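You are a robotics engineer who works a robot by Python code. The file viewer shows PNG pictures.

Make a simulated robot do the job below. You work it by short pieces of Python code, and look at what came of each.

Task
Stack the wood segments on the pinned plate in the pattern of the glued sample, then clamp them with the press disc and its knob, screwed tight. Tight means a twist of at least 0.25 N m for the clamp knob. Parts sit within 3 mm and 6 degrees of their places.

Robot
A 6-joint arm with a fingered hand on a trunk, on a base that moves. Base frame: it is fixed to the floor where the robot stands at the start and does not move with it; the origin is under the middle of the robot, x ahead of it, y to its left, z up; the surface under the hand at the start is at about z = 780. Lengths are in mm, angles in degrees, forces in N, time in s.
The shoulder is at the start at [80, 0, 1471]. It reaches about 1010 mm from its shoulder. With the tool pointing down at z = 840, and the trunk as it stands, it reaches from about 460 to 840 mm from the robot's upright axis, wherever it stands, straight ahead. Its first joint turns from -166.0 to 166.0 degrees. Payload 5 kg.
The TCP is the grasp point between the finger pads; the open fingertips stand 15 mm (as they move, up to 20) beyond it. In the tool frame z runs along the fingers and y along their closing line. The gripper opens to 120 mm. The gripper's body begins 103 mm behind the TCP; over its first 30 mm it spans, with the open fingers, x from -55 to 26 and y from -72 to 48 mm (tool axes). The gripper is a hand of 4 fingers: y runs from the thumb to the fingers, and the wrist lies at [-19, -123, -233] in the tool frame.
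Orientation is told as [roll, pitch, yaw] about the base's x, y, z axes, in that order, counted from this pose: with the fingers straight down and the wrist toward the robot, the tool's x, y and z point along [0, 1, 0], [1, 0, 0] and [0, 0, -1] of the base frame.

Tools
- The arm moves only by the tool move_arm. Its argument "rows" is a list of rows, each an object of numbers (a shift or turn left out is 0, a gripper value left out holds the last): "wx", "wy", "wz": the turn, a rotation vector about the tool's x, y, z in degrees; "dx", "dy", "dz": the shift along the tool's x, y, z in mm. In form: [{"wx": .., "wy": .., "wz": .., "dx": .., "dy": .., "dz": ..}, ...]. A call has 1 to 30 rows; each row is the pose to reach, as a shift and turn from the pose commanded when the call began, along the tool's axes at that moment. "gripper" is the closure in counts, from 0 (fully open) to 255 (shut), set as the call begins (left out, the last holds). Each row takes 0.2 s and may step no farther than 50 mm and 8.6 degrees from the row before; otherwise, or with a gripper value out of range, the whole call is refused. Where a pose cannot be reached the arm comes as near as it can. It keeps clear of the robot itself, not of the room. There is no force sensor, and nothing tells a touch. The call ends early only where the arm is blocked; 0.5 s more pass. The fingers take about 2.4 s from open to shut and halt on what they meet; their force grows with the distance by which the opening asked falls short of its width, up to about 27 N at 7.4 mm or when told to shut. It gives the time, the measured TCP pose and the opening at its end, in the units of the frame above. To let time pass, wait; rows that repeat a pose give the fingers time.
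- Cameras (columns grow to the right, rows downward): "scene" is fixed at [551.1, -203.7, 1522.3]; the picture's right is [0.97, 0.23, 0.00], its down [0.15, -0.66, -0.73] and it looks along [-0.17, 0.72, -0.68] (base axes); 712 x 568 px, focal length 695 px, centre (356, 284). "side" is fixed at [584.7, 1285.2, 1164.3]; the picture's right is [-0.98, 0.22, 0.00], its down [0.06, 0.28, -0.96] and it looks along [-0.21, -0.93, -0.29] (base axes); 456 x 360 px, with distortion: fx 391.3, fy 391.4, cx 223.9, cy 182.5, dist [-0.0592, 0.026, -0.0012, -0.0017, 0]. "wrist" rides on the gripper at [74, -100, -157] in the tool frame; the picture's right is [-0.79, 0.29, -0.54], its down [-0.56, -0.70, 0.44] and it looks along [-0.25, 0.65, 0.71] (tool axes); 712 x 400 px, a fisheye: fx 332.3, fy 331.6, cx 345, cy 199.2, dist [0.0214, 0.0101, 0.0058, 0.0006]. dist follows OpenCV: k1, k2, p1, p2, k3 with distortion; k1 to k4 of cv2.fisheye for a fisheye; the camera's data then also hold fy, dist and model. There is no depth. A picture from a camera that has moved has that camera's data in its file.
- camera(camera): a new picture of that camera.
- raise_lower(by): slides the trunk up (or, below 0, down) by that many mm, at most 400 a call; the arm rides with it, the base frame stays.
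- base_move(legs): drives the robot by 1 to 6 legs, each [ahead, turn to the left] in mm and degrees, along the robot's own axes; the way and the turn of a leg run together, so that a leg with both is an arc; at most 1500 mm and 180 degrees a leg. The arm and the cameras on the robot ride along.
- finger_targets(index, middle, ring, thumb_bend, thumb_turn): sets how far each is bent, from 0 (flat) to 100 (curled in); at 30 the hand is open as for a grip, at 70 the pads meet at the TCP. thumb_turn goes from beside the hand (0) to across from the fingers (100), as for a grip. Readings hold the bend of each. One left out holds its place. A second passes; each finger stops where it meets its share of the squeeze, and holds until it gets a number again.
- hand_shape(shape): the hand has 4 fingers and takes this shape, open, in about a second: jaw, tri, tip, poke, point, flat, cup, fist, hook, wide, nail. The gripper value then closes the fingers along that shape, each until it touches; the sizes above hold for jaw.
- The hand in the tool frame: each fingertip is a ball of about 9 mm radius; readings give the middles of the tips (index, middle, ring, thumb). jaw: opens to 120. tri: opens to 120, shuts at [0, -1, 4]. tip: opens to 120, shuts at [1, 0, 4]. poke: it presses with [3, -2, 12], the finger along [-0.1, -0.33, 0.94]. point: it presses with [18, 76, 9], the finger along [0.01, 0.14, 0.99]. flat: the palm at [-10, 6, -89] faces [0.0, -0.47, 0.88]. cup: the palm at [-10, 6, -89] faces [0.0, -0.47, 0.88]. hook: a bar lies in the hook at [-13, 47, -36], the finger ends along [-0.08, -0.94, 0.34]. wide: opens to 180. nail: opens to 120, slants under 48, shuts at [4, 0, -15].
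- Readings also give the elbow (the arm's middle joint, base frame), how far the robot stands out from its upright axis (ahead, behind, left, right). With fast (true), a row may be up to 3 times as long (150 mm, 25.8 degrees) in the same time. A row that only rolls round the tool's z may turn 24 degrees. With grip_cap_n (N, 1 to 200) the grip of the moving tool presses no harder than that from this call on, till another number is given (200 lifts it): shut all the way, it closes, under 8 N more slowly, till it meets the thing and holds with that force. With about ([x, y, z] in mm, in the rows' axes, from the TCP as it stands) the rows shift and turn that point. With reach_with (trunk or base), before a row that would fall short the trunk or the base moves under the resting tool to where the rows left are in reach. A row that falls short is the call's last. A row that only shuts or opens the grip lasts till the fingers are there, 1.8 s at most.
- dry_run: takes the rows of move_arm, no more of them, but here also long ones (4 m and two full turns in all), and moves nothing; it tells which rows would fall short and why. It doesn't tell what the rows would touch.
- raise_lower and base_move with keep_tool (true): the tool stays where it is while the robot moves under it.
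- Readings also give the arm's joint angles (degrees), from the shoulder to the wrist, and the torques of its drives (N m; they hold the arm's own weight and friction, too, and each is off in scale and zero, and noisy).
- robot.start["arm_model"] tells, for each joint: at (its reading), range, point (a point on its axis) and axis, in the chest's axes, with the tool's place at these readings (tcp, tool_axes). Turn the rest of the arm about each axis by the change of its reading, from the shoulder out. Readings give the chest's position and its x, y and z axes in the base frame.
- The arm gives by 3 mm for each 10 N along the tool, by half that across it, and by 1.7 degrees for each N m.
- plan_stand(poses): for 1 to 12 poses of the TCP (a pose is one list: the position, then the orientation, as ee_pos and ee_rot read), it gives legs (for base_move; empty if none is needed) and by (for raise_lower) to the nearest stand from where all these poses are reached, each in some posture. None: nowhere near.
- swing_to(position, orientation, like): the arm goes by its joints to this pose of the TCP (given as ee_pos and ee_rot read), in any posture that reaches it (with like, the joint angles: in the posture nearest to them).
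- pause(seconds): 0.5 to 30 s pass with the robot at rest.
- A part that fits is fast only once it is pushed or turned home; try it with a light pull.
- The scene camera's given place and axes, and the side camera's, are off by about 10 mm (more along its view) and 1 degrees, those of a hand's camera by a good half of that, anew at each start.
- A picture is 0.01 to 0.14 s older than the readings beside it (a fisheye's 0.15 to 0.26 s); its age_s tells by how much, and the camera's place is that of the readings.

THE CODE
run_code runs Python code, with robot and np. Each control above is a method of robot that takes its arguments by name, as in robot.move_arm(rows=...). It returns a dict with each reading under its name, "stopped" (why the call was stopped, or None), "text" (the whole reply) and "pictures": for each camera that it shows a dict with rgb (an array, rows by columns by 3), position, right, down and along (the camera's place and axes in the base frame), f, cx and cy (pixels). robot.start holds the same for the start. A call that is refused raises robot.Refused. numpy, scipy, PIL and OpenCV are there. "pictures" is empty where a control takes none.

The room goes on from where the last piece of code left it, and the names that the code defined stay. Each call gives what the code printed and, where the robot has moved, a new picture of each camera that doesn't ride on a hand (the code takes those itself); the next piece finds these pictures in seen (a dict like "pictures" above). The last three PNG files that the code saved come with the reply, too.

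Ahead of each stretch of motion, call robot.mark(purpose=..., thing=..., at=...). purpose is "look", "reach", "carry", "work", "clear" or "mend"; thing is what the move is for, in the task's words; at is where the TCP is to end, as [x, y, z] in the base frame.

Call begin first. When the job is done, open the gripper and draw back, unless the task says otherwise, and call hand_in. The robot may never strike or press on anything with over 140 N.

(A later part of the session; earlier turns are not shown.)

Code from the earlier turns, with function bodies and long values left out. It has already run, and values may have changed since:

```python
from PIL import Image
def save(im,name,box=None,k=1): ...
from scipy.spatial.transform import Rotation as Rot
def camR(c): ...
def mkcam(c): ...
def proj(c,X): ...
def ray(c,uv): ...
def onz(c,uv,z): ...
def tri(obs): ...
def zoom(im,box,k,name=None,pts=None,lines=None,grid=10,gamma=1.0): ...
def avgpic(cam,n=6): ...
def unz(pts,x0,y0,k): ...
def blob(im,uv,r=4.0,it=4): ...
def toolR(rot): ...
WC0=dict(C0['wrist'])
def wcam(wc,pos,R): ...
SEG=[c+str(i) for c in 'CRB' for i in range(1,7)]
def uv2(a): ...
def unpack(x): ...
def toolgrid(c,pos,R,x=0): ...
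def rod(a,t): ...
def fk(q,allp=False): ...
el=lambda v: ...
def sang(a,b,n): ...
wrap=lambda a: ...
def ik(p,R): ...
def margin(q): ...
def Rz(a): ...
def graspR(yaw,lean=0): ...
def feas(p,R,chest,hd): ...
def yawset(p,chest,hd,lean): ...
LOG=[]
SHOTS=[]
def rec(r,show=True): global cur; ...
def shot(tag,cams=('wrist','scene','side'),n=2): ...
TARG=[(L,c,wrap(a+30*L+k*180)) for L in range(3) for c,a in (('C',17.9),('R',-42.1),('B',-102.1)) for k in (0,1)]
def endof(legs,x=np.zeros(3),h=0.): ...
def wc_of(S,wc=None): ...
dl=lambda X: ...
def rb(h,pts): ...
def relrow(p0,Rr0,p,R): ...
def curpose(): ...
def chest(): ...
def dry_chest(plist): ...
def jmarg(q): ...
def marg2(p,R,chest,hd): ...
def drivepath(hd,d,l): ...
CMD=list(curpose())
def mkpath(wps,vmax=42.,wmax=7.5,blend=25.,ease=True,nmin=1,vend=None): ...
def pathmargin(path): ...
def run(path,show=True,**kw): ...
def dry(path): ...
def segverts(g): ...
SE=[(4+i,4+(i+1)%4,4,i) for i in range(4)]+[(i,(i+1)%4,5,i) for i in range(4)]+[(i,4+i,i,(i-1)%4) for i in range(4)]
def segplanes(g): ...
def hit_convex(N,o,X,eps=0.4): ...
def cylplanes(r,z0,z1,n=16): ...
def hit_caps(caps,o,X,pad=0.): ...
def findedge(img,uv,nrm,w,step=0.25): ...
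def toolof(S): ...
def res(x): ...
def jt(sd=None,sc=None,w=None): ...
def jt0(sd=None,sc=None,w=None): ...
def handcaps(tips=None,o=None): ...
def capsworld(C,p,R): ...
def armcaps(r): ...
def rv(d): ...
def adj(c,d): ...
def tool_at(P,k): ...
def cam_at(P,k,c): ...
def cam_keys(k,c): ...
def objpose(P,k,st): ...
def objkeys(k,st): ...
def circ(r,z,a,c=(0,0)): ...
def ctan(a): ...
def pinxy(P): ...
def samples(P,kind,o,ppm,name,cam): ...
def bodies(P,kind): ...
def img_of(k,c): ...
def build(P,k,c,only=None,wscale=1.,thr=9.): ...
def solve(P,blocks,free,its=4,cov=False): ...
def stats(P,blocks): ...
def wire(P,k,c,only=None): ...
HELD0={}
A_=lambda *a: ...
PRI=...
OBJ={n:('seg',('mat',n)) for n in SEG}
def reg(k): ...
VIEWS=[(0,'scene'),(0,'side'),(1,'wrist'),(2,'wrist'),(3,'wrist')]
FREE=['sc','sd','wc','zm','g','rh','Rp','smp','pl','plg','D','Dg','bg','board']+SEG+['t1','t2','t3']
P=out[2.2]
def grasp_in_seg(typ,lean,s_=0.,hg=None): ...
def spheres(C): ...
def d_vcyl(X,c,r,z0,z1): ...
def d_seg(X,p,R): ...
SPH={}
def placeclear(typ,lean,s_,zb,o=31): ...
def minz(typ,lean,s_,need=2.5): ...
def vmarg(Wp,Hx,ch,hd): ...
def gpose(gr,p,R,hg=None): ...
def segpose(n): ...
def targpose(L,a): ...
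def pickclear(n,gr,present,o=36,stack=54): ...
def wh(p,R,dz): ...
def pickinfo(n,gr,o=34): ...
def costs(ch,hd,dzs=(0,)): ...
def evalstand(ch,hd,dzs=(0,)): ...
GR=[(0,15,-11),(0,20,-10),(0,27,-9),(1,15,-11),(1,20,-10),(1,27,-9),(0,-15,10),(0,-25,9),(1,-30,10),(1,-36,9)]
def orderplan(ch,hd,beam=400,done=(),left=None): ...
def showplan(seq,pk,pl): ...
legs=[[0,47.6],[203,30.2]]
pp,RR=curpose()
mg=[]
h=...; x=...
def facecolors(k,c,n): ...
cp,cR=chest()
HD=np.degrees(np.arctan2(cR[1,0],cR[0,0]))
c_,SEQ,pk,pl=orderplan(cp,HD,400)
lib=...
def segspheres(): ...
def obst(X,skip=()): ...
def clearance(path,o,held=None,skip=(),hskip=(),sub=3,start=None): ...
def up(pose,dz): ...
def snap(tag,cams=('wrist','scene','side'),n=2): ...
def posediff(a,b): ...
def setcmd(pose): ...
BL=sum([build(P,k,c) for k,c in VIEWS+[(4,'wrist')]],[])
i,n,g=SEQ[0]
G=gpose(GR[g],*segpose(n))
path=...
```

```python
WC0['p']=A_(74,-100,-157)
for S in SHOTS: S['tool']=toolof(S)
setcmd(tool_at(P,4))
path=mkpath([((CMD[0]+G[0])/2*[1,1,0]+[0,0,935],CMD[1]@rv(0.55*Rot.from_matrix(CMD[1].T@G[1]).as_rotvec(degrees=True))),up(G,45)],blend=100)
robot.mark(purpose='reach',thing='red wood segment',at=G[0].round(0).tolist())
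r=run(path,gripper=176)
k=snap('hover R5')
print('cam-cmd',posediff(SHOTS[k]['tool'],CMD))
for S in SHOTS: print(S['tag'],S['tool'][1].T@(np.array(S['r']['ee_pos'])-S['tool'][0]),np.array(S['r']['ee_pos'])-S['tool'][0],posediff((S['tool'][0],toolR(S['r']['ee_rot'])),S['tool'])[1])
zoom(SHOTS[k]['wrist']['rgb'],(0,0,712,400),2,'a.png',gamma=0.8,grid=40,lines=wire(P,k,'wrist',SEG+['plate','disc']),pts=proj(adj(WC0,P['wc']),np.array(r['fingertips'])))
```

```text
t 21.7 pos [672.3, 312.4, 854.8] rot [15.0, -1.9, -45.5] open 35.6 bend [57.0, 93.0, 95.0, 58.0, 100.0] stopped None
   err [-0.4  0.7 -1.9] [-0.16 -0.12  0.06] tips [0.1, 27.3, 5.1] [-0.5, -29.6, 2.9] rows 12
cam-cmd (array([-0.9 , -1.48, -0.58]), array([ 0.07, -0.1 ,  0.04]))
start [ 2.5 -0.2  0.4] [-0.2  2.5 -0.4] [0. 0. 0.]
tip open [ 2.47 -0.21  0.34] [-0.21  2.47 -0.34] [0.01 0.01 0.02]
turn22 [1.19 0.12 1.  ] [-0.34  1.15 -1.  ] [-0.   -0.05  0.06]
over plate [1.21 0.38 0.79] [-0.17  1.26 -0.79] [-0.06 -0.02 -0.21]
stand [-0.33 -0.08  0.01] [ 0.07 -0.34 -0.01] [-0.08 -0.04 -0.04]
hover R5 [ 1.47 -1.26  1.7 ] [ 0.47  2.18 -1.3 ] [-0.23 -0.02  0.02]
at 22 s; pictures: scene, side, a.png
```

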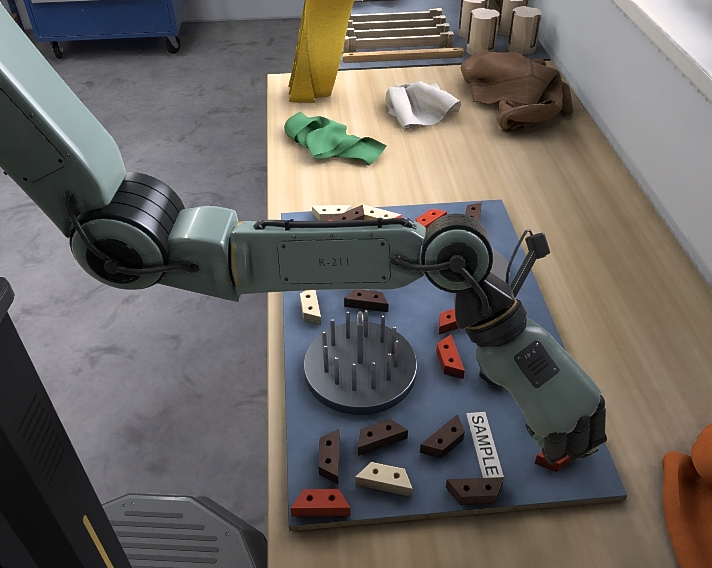

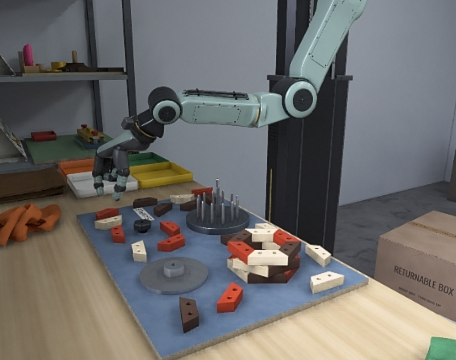

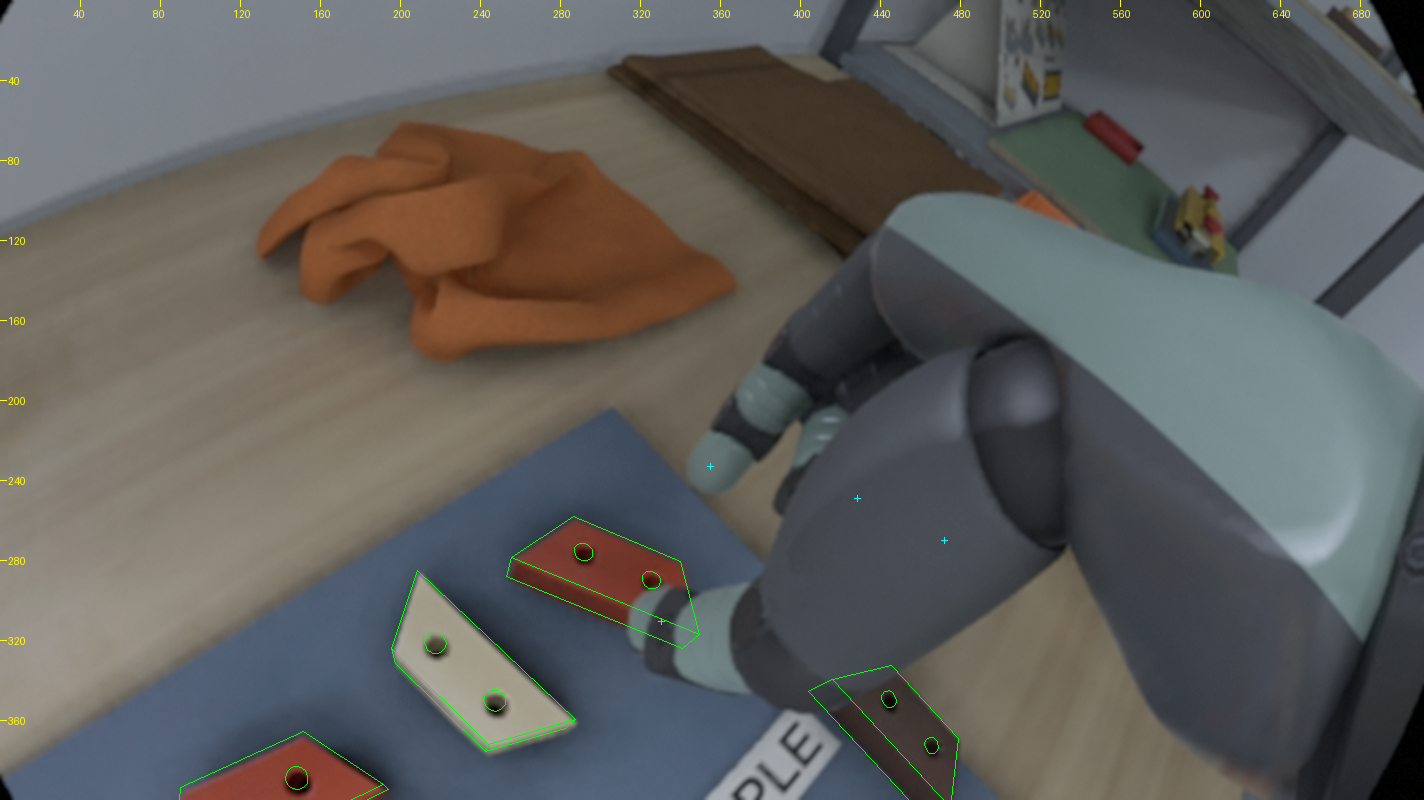

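```python
VIEWS+=[(4,'wrist'),(5,'wrist')]; FREE+=['t4','t5']
for kk in range(len(SHOTS)): PRI['t%d'%kk]=(0,A_(.3,.3,.3,.06,.06,.06))
for ws in (1.6,1,0.8):
    BL=sum([build(P,k_,c,wscale=ws if k_==5 else min(ws,1),thr=7) for k_,c in VIEWS],[]); sd=solve(P,BL,FREE,3)
print(stats(P,BL))
for kx in FREE[:14]+FREE[-5:]: print(kx,P[kx],sd[kx])
def ballsil(cam,X,r_):
    v=X-cam['p']; v/=np.linalg.norm(v); a=np.cross(v,[0,0,1.]); a/=np.linalg.norm(a); b=np.cross(v,a); t=np.linspace(0,2*np.pi,30)
    return proj(cam,X+r_*(np.cos(t)[:,None]*a+np.sin(t)[:,None]*b))
def tipsil(k,c):
    p,R=tool_at(P,k); cam=cam_at(P,k,c); ft=np.array(SHOTS[k]['r']['fingertips'])
    return [ballsil(cam,p+R@ft[0],9),ballsil(cam,p+R@ft[3],10)]
zoom(SHOTS[5]['wrist']['rgb'],(240,190,420,360),6,'a.png',gamma=0.7,lines=wire(P,5,'wrist',SEG)+tipsil(5,'wrist'))
zoom(SHOTS[1]['scene']['rgb'],(230,30,380,110),8,'b.png',gamma=0.7,lines=tipsil(1,'scene'))
zoom(SHOTS[1]['side']['rgb'],(270,70,380,130),10,'c.png',gamma=0.7,lines=tipsil(1,'side'))
```

```text
{(0, 'scene'): (2273, 0.13), (0, 'side'): (1153, 0.17), (1, 'wrist'): (1159, 0.15), (2, 'wrist'): (324, 0.28), (3, 'wrist'): (1883, 0.16), (4, 'wrist'): (1917, 0.17), (5, 'wrist'): (423, 0.11)}
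sc [-12.31  -5.22  13.45  -0.15  -0.54  -0.82] [1.07 0.56 2.86 0.03 0.05 0.04]
sd [ 3.94 -0.76 -2.44 -0.22 -0.06  0.06] [1.19 0.94 2.83 0.04 0.07 0.03]
wc [-0.23  0.74  2.43  0.18 -0.21 -0.1 ] [0.62 0.57 2.78 0.04 0.04 0.05]
zm [796.43] [2.77]
g [12.66 11.39 34.43 20.52 18.01] [0.05 0.05 0.05 0.05 0.03]
rh [3.74 3.3  3.59] [0.07 0.5  0.04]
Rp [48.96] [0.06]
smp [369.28 649.31  17.57] [0.65 0.51 0.06]
pl [408.75 408.38  17.61] [0.63 0.43 0.11]
plg [77.42 15.69  2.85 52.    3.99 95.  ] [0.1  0.23 0.05 0.01 0.19 0.01]
D [539.27 647.17   0.  ] [0.68 0.52 0.01]
Dg [62.35  8.14 18.01 24.    3.93] [0.12 0.21 0.28 0.28 0.23]
bg [199.59 299.5 ] [0.19 0.24]
board [476.72 508.84  17.58] [0.64 0.44 0.06]
t1 [-0.01  0.03 -0.08  0.02 -0.    0.04] [0.25 0.25 0.23 0.04 0.04 0.04]
t2 [ 0.01 -0.08 -0.07 -0.06 -0.06 -0.04] [0.27 0.28 0.28 0.04 0.04 0.04]
t3 [ 0.38  0.36  0.12  0.09  0.09 -0.03] [0.22 0.21 0.18 0.04 0.04 0.03]
t4 [-0.39 -0.3   0.17 -0.05 -0.05  0.05] [0.22 0.21 0.18 0.04 0.04 0.03]
t5 [ 0.03 -0.01 -0.16  0.01  0.01 -0.02] [0.29 0.29 0.23 0.06 0.06 0.05]
at 22 s; pictures: a.png, b.png, c.png
```

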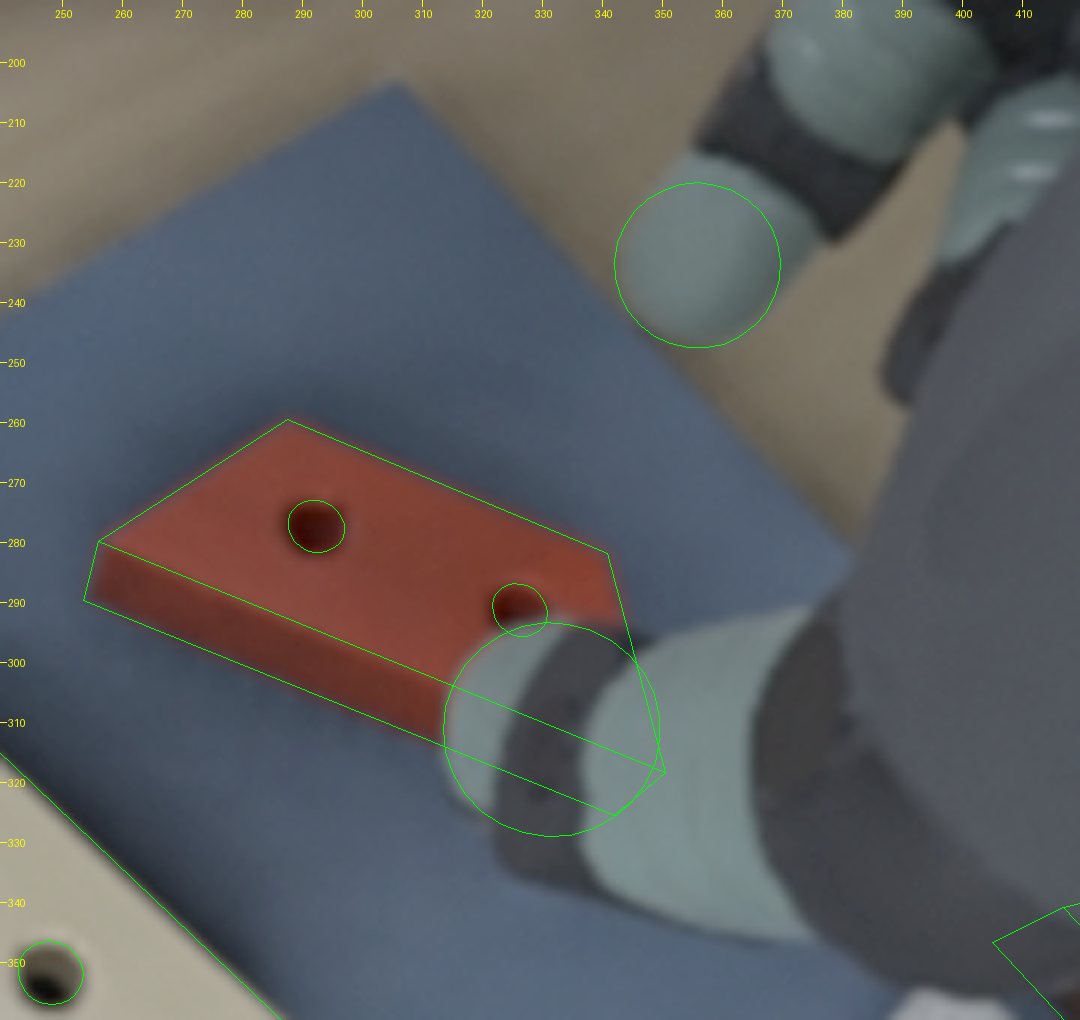

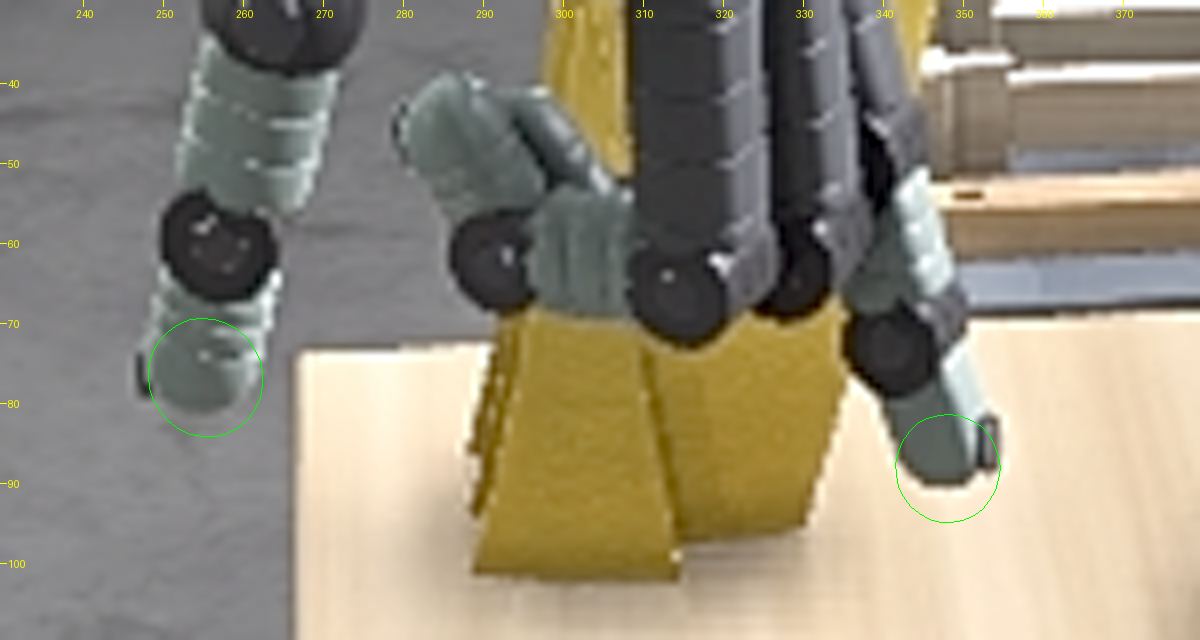

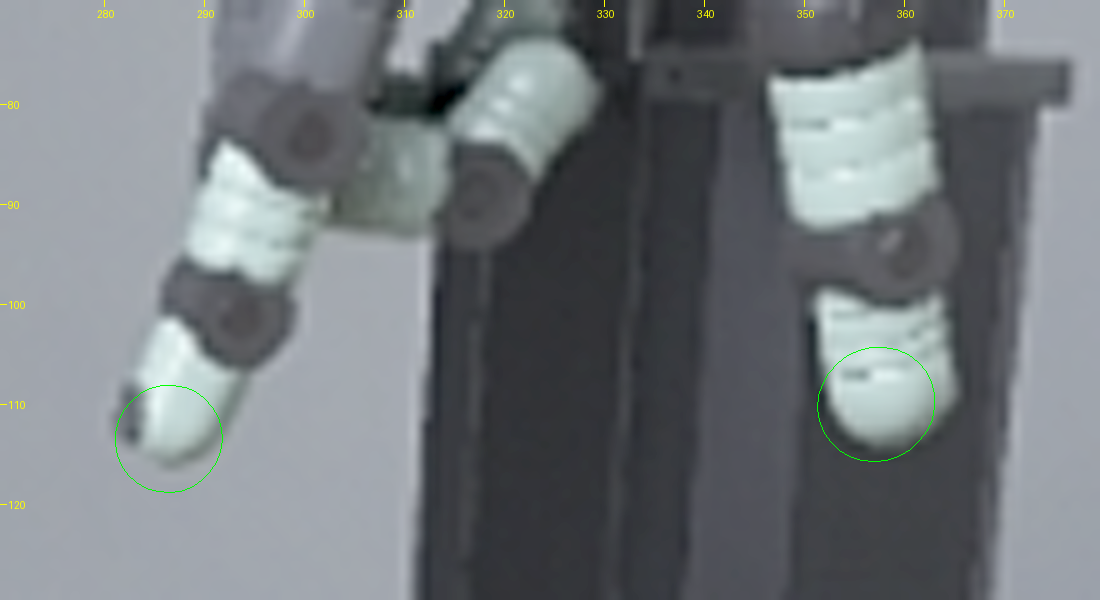

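```python
def zat(k,c,X,rad,kk,name=None,**kw):
    u=proj(cam_at(P,k,c),X); return zoom(SHOTS[k][c]['rgb'],(u[0]-rad,u[1]-rad,u[0]+rad,u[1]+rad),kk,name,**kw)
def mosaic(ims,name):
    W_=sum(i.width for i in ims); H_=max(i.height for i in ims); M=Image.new('RGB',(W_,H_)); x=0
    for i in ims: M.paste(i,(x,0)); x+=i.width
    M.save(name)
mosaic([zat(k_,'side',tool_at(P,k_)[0],22,12,gamma=0.6,lines=tipsil(k_,'side')) for k_ in (3,4,5)],'a.png')
mosaic([zat(k_,'scene',tool_at(P,k_)[0],36,8,gamma=0.6,lines=tipsil(k_,'scene')) for k_ in (3,4)],'b.png')
mosaic([zoom(SHOTS[k_]['wrist']['rgb'],(290,190,390,350),4,gamma=0.7,lines=tipsil(k_,'wrist')) for k_ in (3,4,5)]+[zoom(SHOTS[1]['wrist']['rgb'],(330,160,410,230),4,gamma=0.7,lines=tipsil(1,'wrist'))],'c.png')
```

```text
at 22 s; pictures: a.png, b.png, c.png
```

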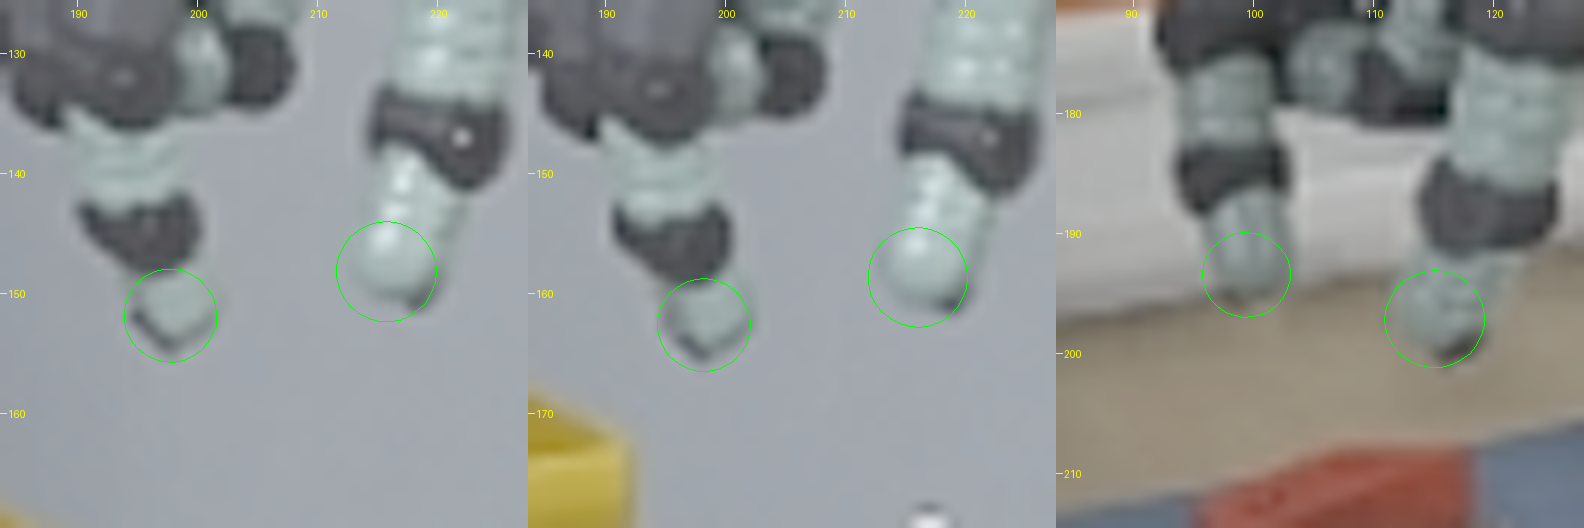

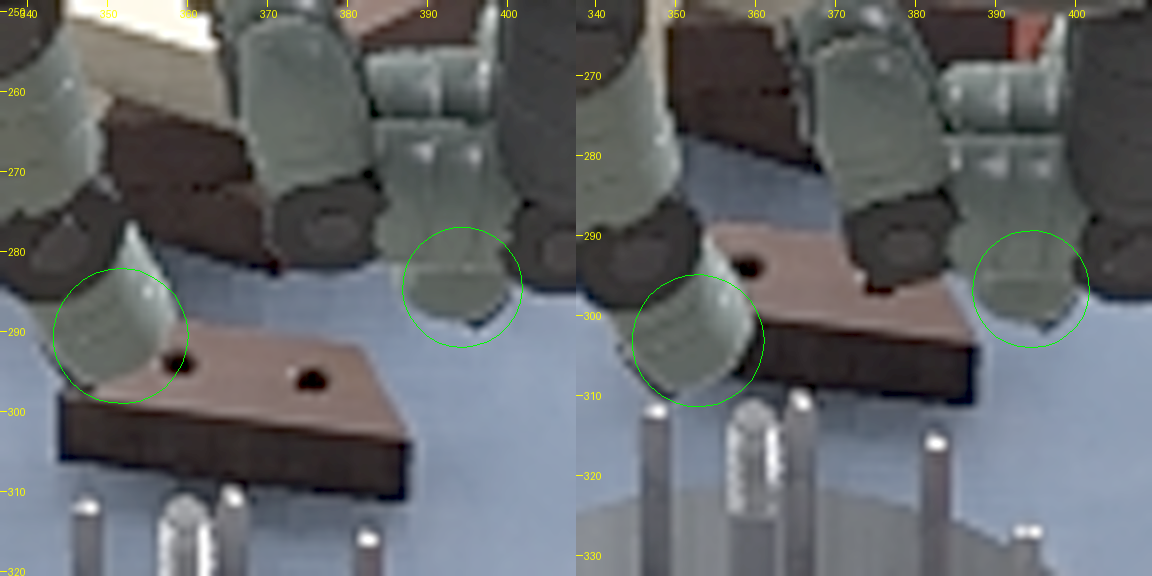

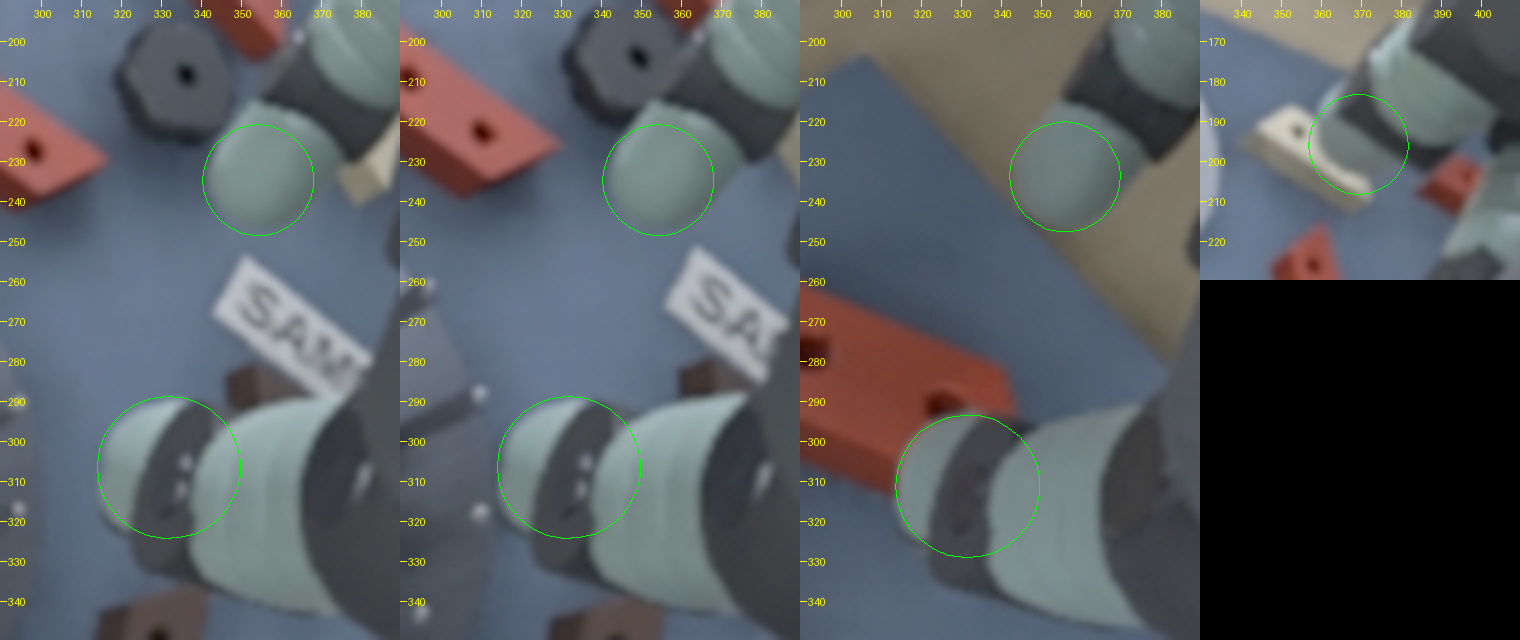

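```python
PRI['zm']=(793.7,A_(0.7)); sd=solve(P,BL,FREE,3); print(P['zm'],P['wc'],P['sc'],P['t5'])
HG=11.5
setcmd(tool_at(P,5))
i,n,g=SEQ[0]; G=gpose(GR[g],*segpose(n))
path=mkpath([G],vmax=22)
print(clearance(path,35))
r=run(path)
r=run([G],gripper=255,grip_cap_n=15)
k=snap('grip R5')
print('cam-cmd',posediff(SHOTS[k]['tool'],CMD))
zoom(SHOTS[k]['wrist']['rgb'],(240,190,420,360),6,'a.png',gamma=0.7,lines=wire(P,k,'wrist',SEG)+tipsil(k,'wrist'))
mosaic([zat(k,'side',G[0],30,10,gamma=0.6,lines=tipsil(k,'side')),zat(k,'scene',G[0],50,6,gamma=0.6,lines=wire(P,k,'scene',[n]))],'b.png')
```

```text
[793.86] [-0.62  1.05  4.99  0.17 -0.2  -0.09] [-11.64  -5.36  10.93  -0.15  -0.53  -0.81] [ 0.01 -0.04 -0.17  0.01  0.01 -0.02]
[('mat', (1.4, 3)), ('R5', (5.7, 2)), ('C5', (13.1, 3)), ('B6', (35.1, 3)), ('R4', (71.7, 3))]
t 22.9 pos [674.4, 313.6, 809.4] rot [15.1, -1.8, -45.4] open 35.4 bend [57.0, 93.0, 95.0, 57.0, 100.0] stopped None
   err [1.8 1.5 0.4] [-0.02 -0.12  0.21] tips [0.1, 27.3, 5.1] [-0.5, -29.7, 3.3] rows 4
t 24.4 pos [674.0, 313.5, 809.1] rot [15.1, -1.8, -45.4] open 18.9 bend [65.0, 97.0, 99.0, 61.0, 100.0] stopped None
   err [1.4 1.4 0.1] [-0.02 -0.12  0.21] tips [1.7, 15.6, 5.1] [-0.1, -23.0, 3.0] rows 1
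cam-cmd (array([2.29, 0.71, 0.41]), array([-0.01, -0.11,  0.08]))
at 24 s; pictures: scene, side, a.png, b.png
```

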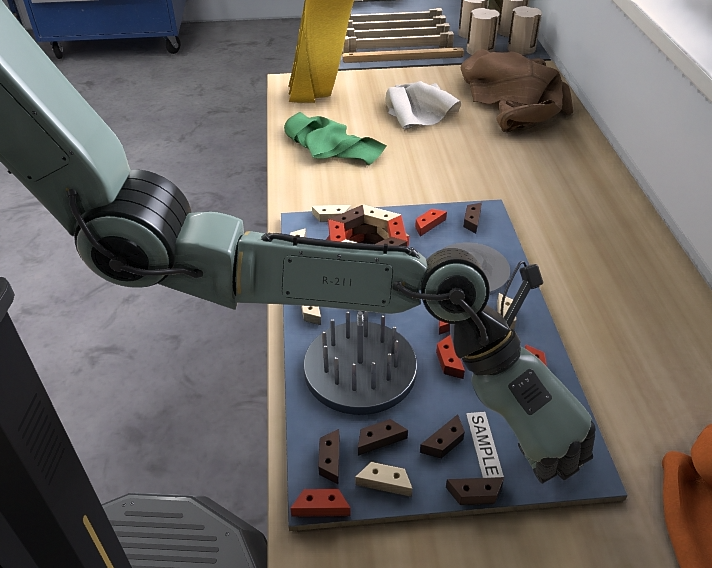

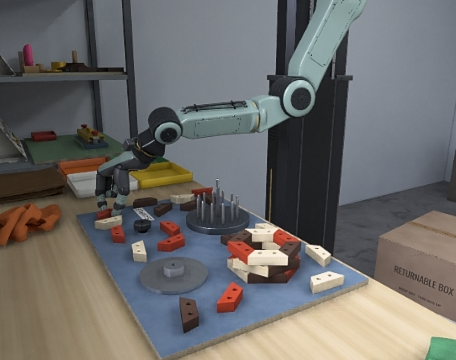

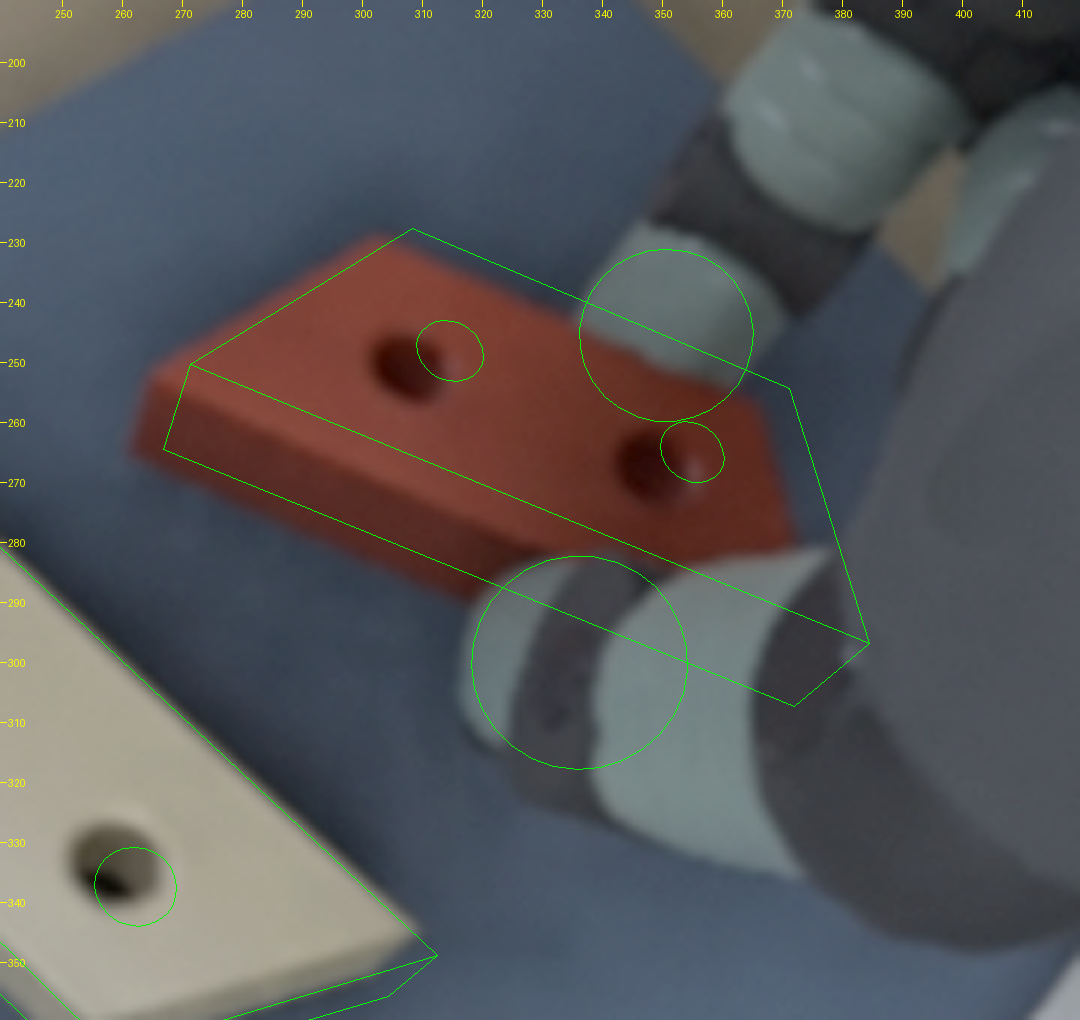

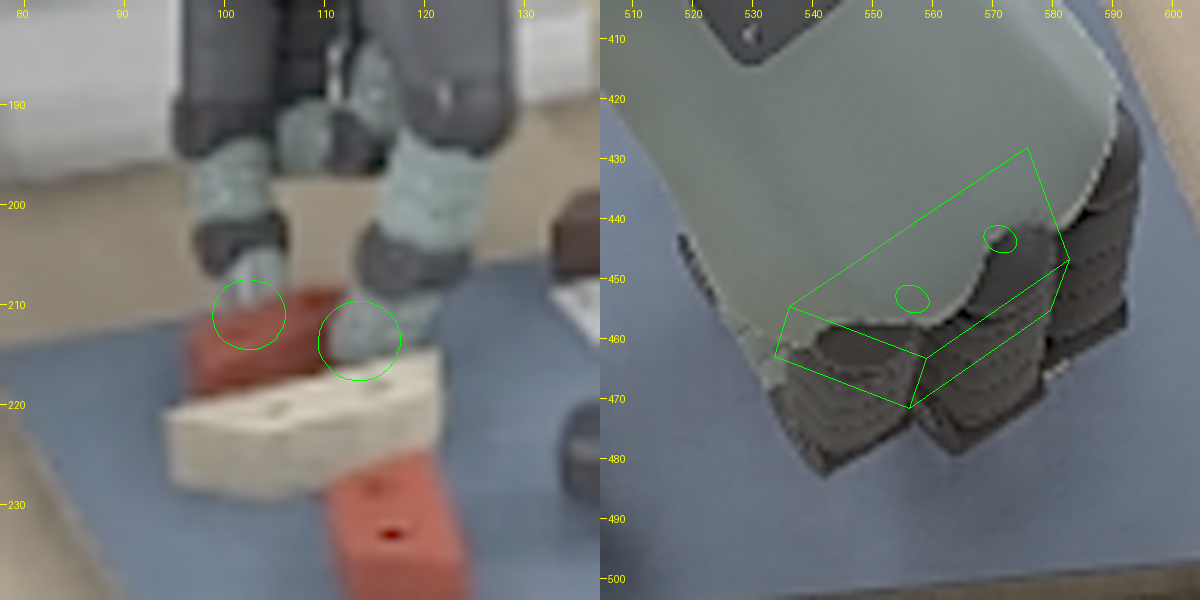

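```python
lib=r'''
def inv(a): return (-a[1].T@a[0],a[1].T)
def mul(a,b): return (a[0]+a[1]@b[0],a[1]@b[1])
def fit_tool(k,sig=(1.2,.15),scales=(3,2,1.2,0.8),skip=(),verbose=True):
    PRI['t%d'%k]=(0,A_(*[sig[0]]*3,*[sig[1]]*3)); only=[n for n,(kind,st) in SHOTS[k]['objs'].items() if st[0]!='held' and n not in skip]
    for ws in scales:
        B=build(P,k,'wrist',only=only,wscale=ws,thr=6)
        for b in B: b['rob']=True
        if ws>1.5:
            for b in B: b['f']=(lambda P,f=b['f'],ws=ws:f(P)/ws**1.5)
        sd=solve(P,B,['t%d'%k],4)
    if verbose: print('tool',k,P['t%d'%k],'sd',sd['t%d'%k],stats(P,B))
    return B
def hold(n,k,hp,sig=(3,3,3,4,4,4)):
    key='h%d'%k; HELD0[key]=hp; P[key]=np.zeros(6); PRI[key]=(0,A_(*sig)); SHOTS[k]['objs'][n]=('seg',('held',key)); return key
def heldpose(key): hp,hR=HELD0[key]; d=P[key]; return hp+hR@d[:3],hR@rv(d[3:])
def fit_held(n,k,cams=('wrist',),scales=(4,3,2,1.2,0.8),verbose=True):
    key=SHOTS[k]['objs'][n][1][1]
    for ws in scales:
        B=sum([build(P,k,c,only=[n],wscale=ws if c=='wrist' else min(ws,1),thr=4) for c in (cams if ws<1.5 else ('wrist',))],[])
        if ws>1.5:
            for b in B: b['f']=(lambda P,f=b['f'],ws=ws:f(P)/ws**1.5)
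        sd=solve(P,B,[key],4)
    if verbose: print('held',P[key],'sd',sd[key],stats(P,B))
    return B
'''
exec(lib); open('lib4.py','w').write(lib)
B6_=fit_tool(k,skip=['R5'])
print('vision-cmd',posediff(tool_at(P,k),CMD),'ee-vision',posediff(curpose(),tool_at(P,k)))
hp=mul(inv(tool_at(P,k)),segpose('R5')); key=hold('R5',k,hp)
B=fit_held('R5',k)
zoom(SHOTS[k]['wrist']['rgb'],(160,190,420,400),4,'a.png',gamma=0.7,lines=wire(P,k,'wrist',SEG),pts=np.vstack([b['UV'] for b in B]))
```

```text
tool 6 [-2.62 -0.59 -0.28  0.12  0.03  0.02] sd [0.07 0.03 0.14 0.08 0.1  0.04] {(6, 'wrist'): (401, 0.11)}
vision-cmd (array([-0.34,  0.12,  0.13]), array([ 0.11, -0.08,  0.1 ])) ee-vision (array([ 1.77,  1.32, -0.07]), array([-0.13, -0.04,  0.11]))
held [ 3.47 -0.51 -0.96  1.41  2.23 -1.31] sd [0.62 0.4  0.78 1.5  0.72 0.84] {(6, 'wrist'): (140, 0.13)}
at 24 s; pictures: a.png
```

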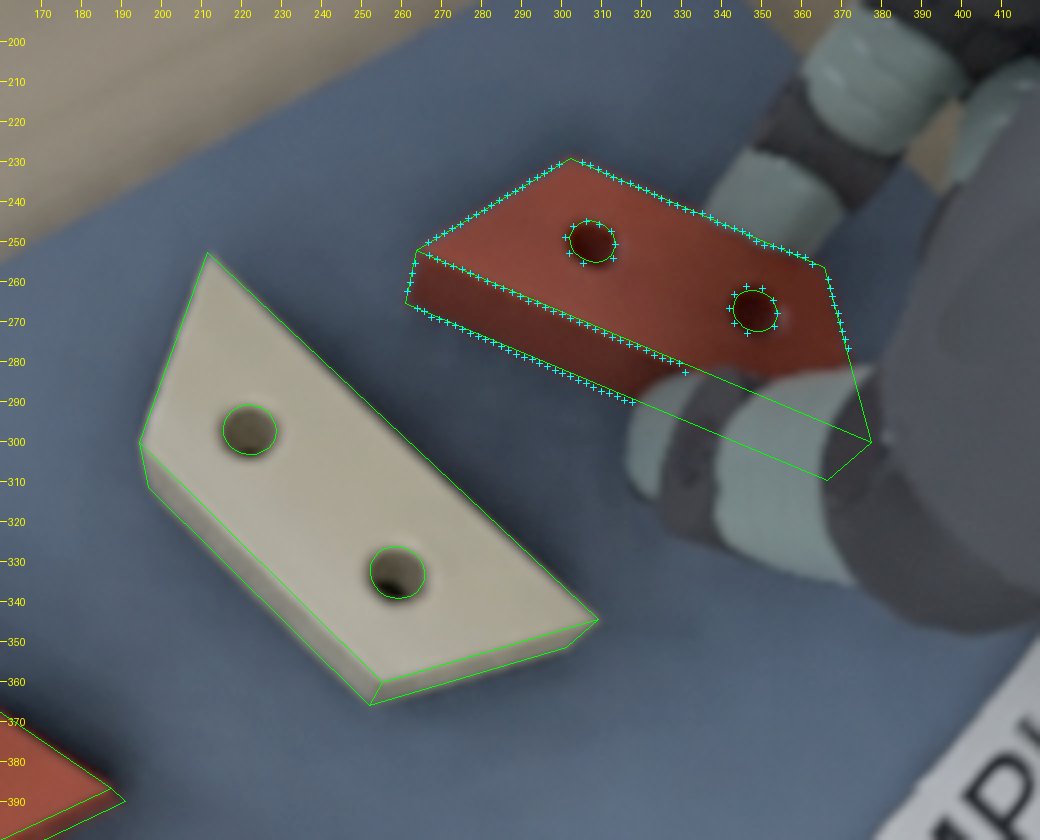

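```python
lib=r'''
def tool_at(P,k):
    S=SHOTS[k]
    if 'chain' in S:
        d=P['T0']; p,R=mul((T00[0]+d[:3],rv(d[3:])@T00[1]),S['chain'])
    else: p,R=S['tool']
    d=P['t%d'%k]; return p+d[:3],rv(d[3:])@R
def cmd_true():
    d=P['T0']; return mul((T00[0]+d[:3],rv(d[3:])@T00[1]),CHAIN[0])
def cam_keys(k,c): return ['sc'] if c=='scene' else ['sd'] if c=='side' else ['wc','t%d'%k,'T0']
def readblock(k):
    S=SHOTS[k]; a=toolof(S); b=(np.array(S['r']['ee_pos']),toolR(S['r']['ee_rot']))
    def f(P):
        t=tool_at(P,k); return np.concatenate([np.concatenate([(t[0]-x[0])/1.3,Rot.from_matrix(t[1]@x[1].T).as_rotvec(degrees=True)/0.15]) for x in (a,b)])
    return dict(f=f,keys=['t%d'%k,'T0'])
def reg(k):
    S=SHOTS[k]; S['tool']=toolof(S); S['objs']=dict(OBJ); S['chain']=CHAIN[0]; P['t%d'%k]=np.zeros(6); PRI['t%d'%k]=(0,A_(.5,.5,.5,.12,.12,.12))
def run(path,show=True,**kw):
    for i in range(0,len(path),30):
        part=path[i:i+30]; rows=[relrow(CMD[0],CMD[1],p,R) for p,R in part]
        r=rec(robot.move_arm(rows=rows,**kw),False)
        CHAIN[0]=mul(CHAIN[0],mul(inv((CMD[0],CMD[1])),part[-1]))
        CMD[0],CMD[1]=np.array(part[-1][0],float),part[-1][1]
        LOG[-1]['cmd']=(CMD[0].copy(),CMD[1].copy())
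        if r['stopped']: print('STOPPED',r['text']); raise RuntimeError('stopped')
    if show: print('t',r['time_s'],'at',CMD[0].round(1),'read err',*posediff(curpose(),CMD),'open',r['opening'],'tips',r['fingertips'][0],r['fingertips'][3],'rows',len(path))
    return r
'''
exec(lib); open('lib5.py','w').write(lib)
def plus(t,d): return t[0]+A_(*d[:3]),rv(A_(*d[3:]))@t[1]
b4=plus(SHOTS[4]['tool'],[-0.34,-0.28,0.19,-0.05,-0.06,0.04]); b5=plus(SHOTS[5]['tool'],[0.01,-0.04,-0.17,0.01,0.01,-0.02])
old={k_:(lambda S,d:(S['tool'][0]+d[:3],rv(d[3:])@S['tool'][1]))(SHOTS[k_],P['t%d'%k_]) for k_ in (4,5,6)}
T00=b4; P['T0']=np.zeros(6); PRI['T0']=(0,A_(3,3,3,.5,.5,.5))
SHOTS[4]['chain']=(np.zeros(3),np.eye(3)); SHOTS[5]['chain']=mul(inv(b4),SHOTS[5]['cmd']); SHOTS[6]['chain']=mul(SHOTS[5]['chain'],mul(inv(b5),SHOTS[6]['cmd'])); CHAIN=[SHOTS[6]['chain']]
for k_ in (4,5,6):
    P['t%d'%k_]=np.zeros(6); t=tool_at(P,k_); P['t%d'%k_]=np.concatenate([old[k_][0]-t[0],Rot.from_matrix(old[k_][1]@t[1].T).as_rotvec(degrees=True)]); PRI['t%d'%k_]=(0,A_(.5,.5,.5,.12,.12,.12))
for k_ in range(4): PRI['t%d'%k_]=(0,A_(5,5,5,1,1,1))
VIEWS+=[(6,'wrist')]; GEO=FREE[:14]
CACHE={}
def bundle(rebuild=(),its=3,verbose=True):
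    for v in VIEWS:
        if v not in CACHE or v in rebuild or rebuild=='all':
            only=[n for n,(kind,st) in SHOTS[v[0]]['objs'].items() if st[0] in ('mat','smp','plate')]
            CACHE[v]=build(P,v[0],v[1],only=only,wscale=0.9,thr=7)
    ks=sorted({v[0] for v in VIEWS if v[1]=='wrist'})
    B=sum([CACHE[v] for v in VIEWS],[])
    sd=solve(P,B+[readblock(k_) for k_ in ks],GEO+SEG+['T0']+['t%d'%k_ for k_ in ks],its)
    if verbose:
        print(stats(P,B))
        for kx in ['wc','zm','T0','pl','g','Rp','plg']+['t%d'%k_ for k_ in ks[-6:]]: print(' ',kx,P[kx],sd[kx])
bundle()
```

```text
{(0, 'scene'): (2275, 0.13), (0, 'side'): (1156, 0.17), (1, 'wrist'): (1178, 0.15), (2, 'wrist'): (333, 0.27), (3, 'wrist'): (1887, 0.16), (4, 'wrist'): (1925, 0.17), (5, 'wrist'): (424, 0.1), (6, 'wrist'): (396, 0.09)}
  wc [-1.31  2.18  4.64  0.16 -0.17 -0.09] [0.7  0.8  0.88 0.07 0.07 0.09]
  zm [793.79] [0.68]
  T0 [-0.01 -0.1  -0.64  0.05 -0.05  0.02] [0.54 0.56 0.53 0.08 0.07 0.08]
  pl [410.54 408.26  17.63] [0.67 0.6  0.14]
  g [12.66 11.41 34.44 20.49 18.02] [0.05 0.05 0.06 0.05 0.04]
  Rp [49.] [0.08]
  plg [77.47 15.66  2.85 52.    3.94 95.  ] [0.14 0.23 0.05 0.01 0.19 0.01]
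  t1 [-0.02  0.92 -0.22 -0.01 -0.03  0.05] [0.56 0.53 0.51 0.06 0.06 0.05]
  t2 [-0.23  0.31 -1.23 -0.11 -0.16 -0.07] [0.71 0.72 0.7  0.06 0.08 0.07]
  t3 [ 0.48  0.5  -0.03  0.07  0.08 -0.02] [0.49 0.51 0.42 0.05 0.05 0.05]
  t4 [-0.08  0.21  0.43 -0.07  0.02 -0.02] [0.43 0.45 0.38 0.08 0.08 0.07]
  t5 [ 0.18 -0.16 -0.27 -0.02 -0.02 -0.02] [0.34 0.34 0.33 0.09 0.08 0.07]
  t6 [-0.11 -0.04 -0.18  0.08 -0.11  0.09] [0.34 0.34 0.33 0.08 0.08 0.07]
at 24 s; pictures: none, as the robot has not moved
```

```python
lib=r'''
def midrot(Ra,Rb,t,via=None):
    w=Rot.from_matrix(Ra.T@Rb).as_rotvec(degrees=True); return Ra@rv(w*t)
def transit(A,B,za,zb_,zmid,lift=20,blend=45):
    """waypoints: straight up from A, across at height, straight down to B"""
    a=up(A,za); b=up(B,zb_); d=b[0]-a[0]; L=np.hypot(d[0],d[1]); w=[a]
    if zmid is not None and zmid>min(a[0][2],b[0][2]):
        t=0.5 if L<1 else (min(0.5,70/L) if a[0][2]<b[0][2] else max(0.5,1-70/L))
        p=a[0]+t*d; p[2]=max(zmid,p[2]); w.append((p,midrot(a[1],b[1],t)))
    return w+[b,B]
def view_place(k,n,name='a.png',extra=()):
    p,R=objpose(P,k,SHOTS[k]['objs'][n][1]); c=p+[0,0,5]; ims=[]
    ims.append(zat(k,'wrist',c,85,4,gamma=0.7,lines=wire(P,k,'wrist',[n,'plate',*extra]),grid=0))
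    ims.append(zat(k,'scene',c,42,6,gamma=0.7,lines=wire(P,k,'scene',[n]),grid=0))
    ims.append(zat(k,'side',c,26,8,gamma=0.7,lines=wire(P,k,'side',[n]),grid=0))
    mosaic(ims,name)
def relerr(k,n,T):
    d=mul(inv(T),objpose(P,k,SHOTS[k]['objs'][n][1])); return d[0].round(2),Rot.from_matrix(d[1]).as_rotvec(degrees=True).round(2)
'''
exec(lib); open('lib6.py','w').write(lib)
k=6; i,n,g=SEQ[0]
key=hold(n,k,mul(inv(tool_at(P,k)),segpose(n)),sig=(4,1.5,0.3,1,1,4)); P[key][0]=3; fit_held(n,k)
HP=heldpose(key); OBJ.pop(n); setcmd(tool_at(P,k))
T=targpose(TARG[i][0],TARG[i][2]); ZP=P['zm'][0]+P['plg'][1]
HOV=mul(up(T,ZP+52+8-T[0][2]),inv(HP))
path=mkpath(transit(CMD,HOV,35,45,HOV[0][2]+48),blend=45)
print(len(path),pathmargin(path).round(0),clearance(path,22,HP,skip=['mat']),dry(path))
```

```text
held [ 4.35 -0.78 -0.03  0.32  1.25 -0.73] sd [0.27 0.25 0.28 0.83 0.55 0.55] {(6, 'wrist'): (138, 0.15)}
13 [24. 25. 26. 28. 29. 30. 30. 28. 26. 21. 16. 14. 14.] [('rod', (6.1, 12)), ('held-pins', (8.0, 12)), ('held-rod', (10.4, 9)), ('pins', (15.7, 12)), ('C5', (18.1, 0))] every row is in reach
fingertips at the last pose, as now be
at 24 s; pictures: scene, side
```

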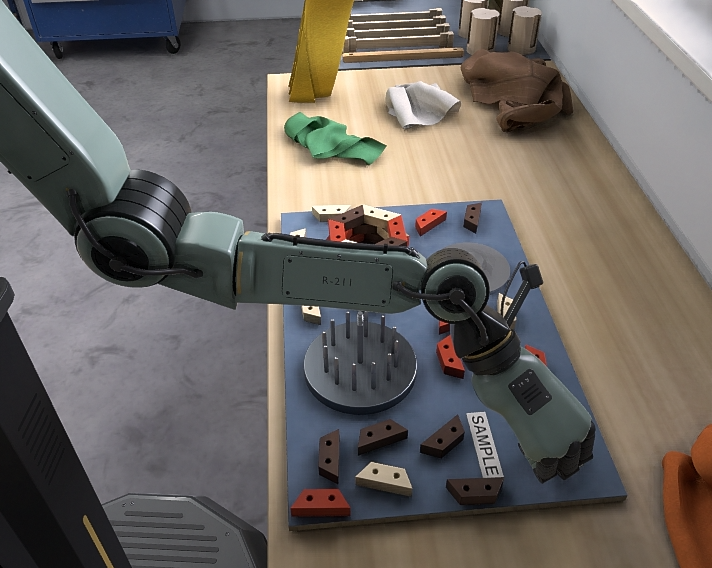

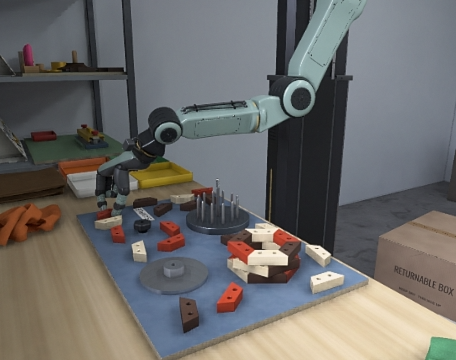

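```python
HOV=mul(up(T,ZP+52+14-T[0][2]),inv(HP))
path=mkpath(transit(CMD,HOV,35,48,HOV[0][2]+52),blend=45)
print(len(path),clearance(path,22,HP,skip=['mat']))
robot.mark(purpose='carry',thing='red wood segment',at=mul(T,inv(HP))[0].round(0).tolist())
r=run(path)
k=snap('hover place '+n)
key=hold(n,k,HP,sig=(1.5,1.5,1.5,4,4,3))
fit_tool(k,sig=(.8,.15)); B=fit_held(n,k,cams=('wrist','scene','side'))
print('vision-cmd',posediff(tool_at(P,k),CMD),'seg vs target',relerr(k,n,T))
view_place(k,n)
zoom(SHOTS[k]['wrist']['rgb'],(0,0,712,400),2,'b.png',gamma=0.8,grid=0,lines=wire(P,k,'wrist',SEG+['plate','disc']))
```

```text
13 [('rod', (6.4, 12)), ('held-pins', (14.0, 12)), ('C5', (18.1, 0)), ('held-rod', (19.0, 10)), ('pins', (20.6, 12))]
t 27.7 at [368.7 428.8 890.7] read err [1.4  1.16 1.32] [-0.1   0.17 -0.01] open 18.9 tips [2.5, 16.1, 5.3] [1.4, -21.8, 3.3] rows 13
tool 7 [-0.6  -0.37  1.69 -0.12 -0.02  0.08] sd [0.06 0.06 0.11 0.03 0.02 0.02] {(7, 'wrist'): (1484, 0.23)}
held [-0.76 -0.59 -0.17 -0.19 -1.22 -2.24] sd [0.22 0.17 0.27 0.64 0.39 0.41] {(7, 'wrist'): (139, 0.13), (7, 'scene'): (13, 0.21), (7, 'side'): (8, 0.1)}
vision-cmd (array([-0.16,  0.24,  2.29]), array([-0.19,  0.09, -0.  ])) seg vs target (array([-0.5 , -0.61, 68.07]), array([ 0.01, -1.15, -2.24]))
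at 28 s; pictures: scene, side, a.png, b.png
```

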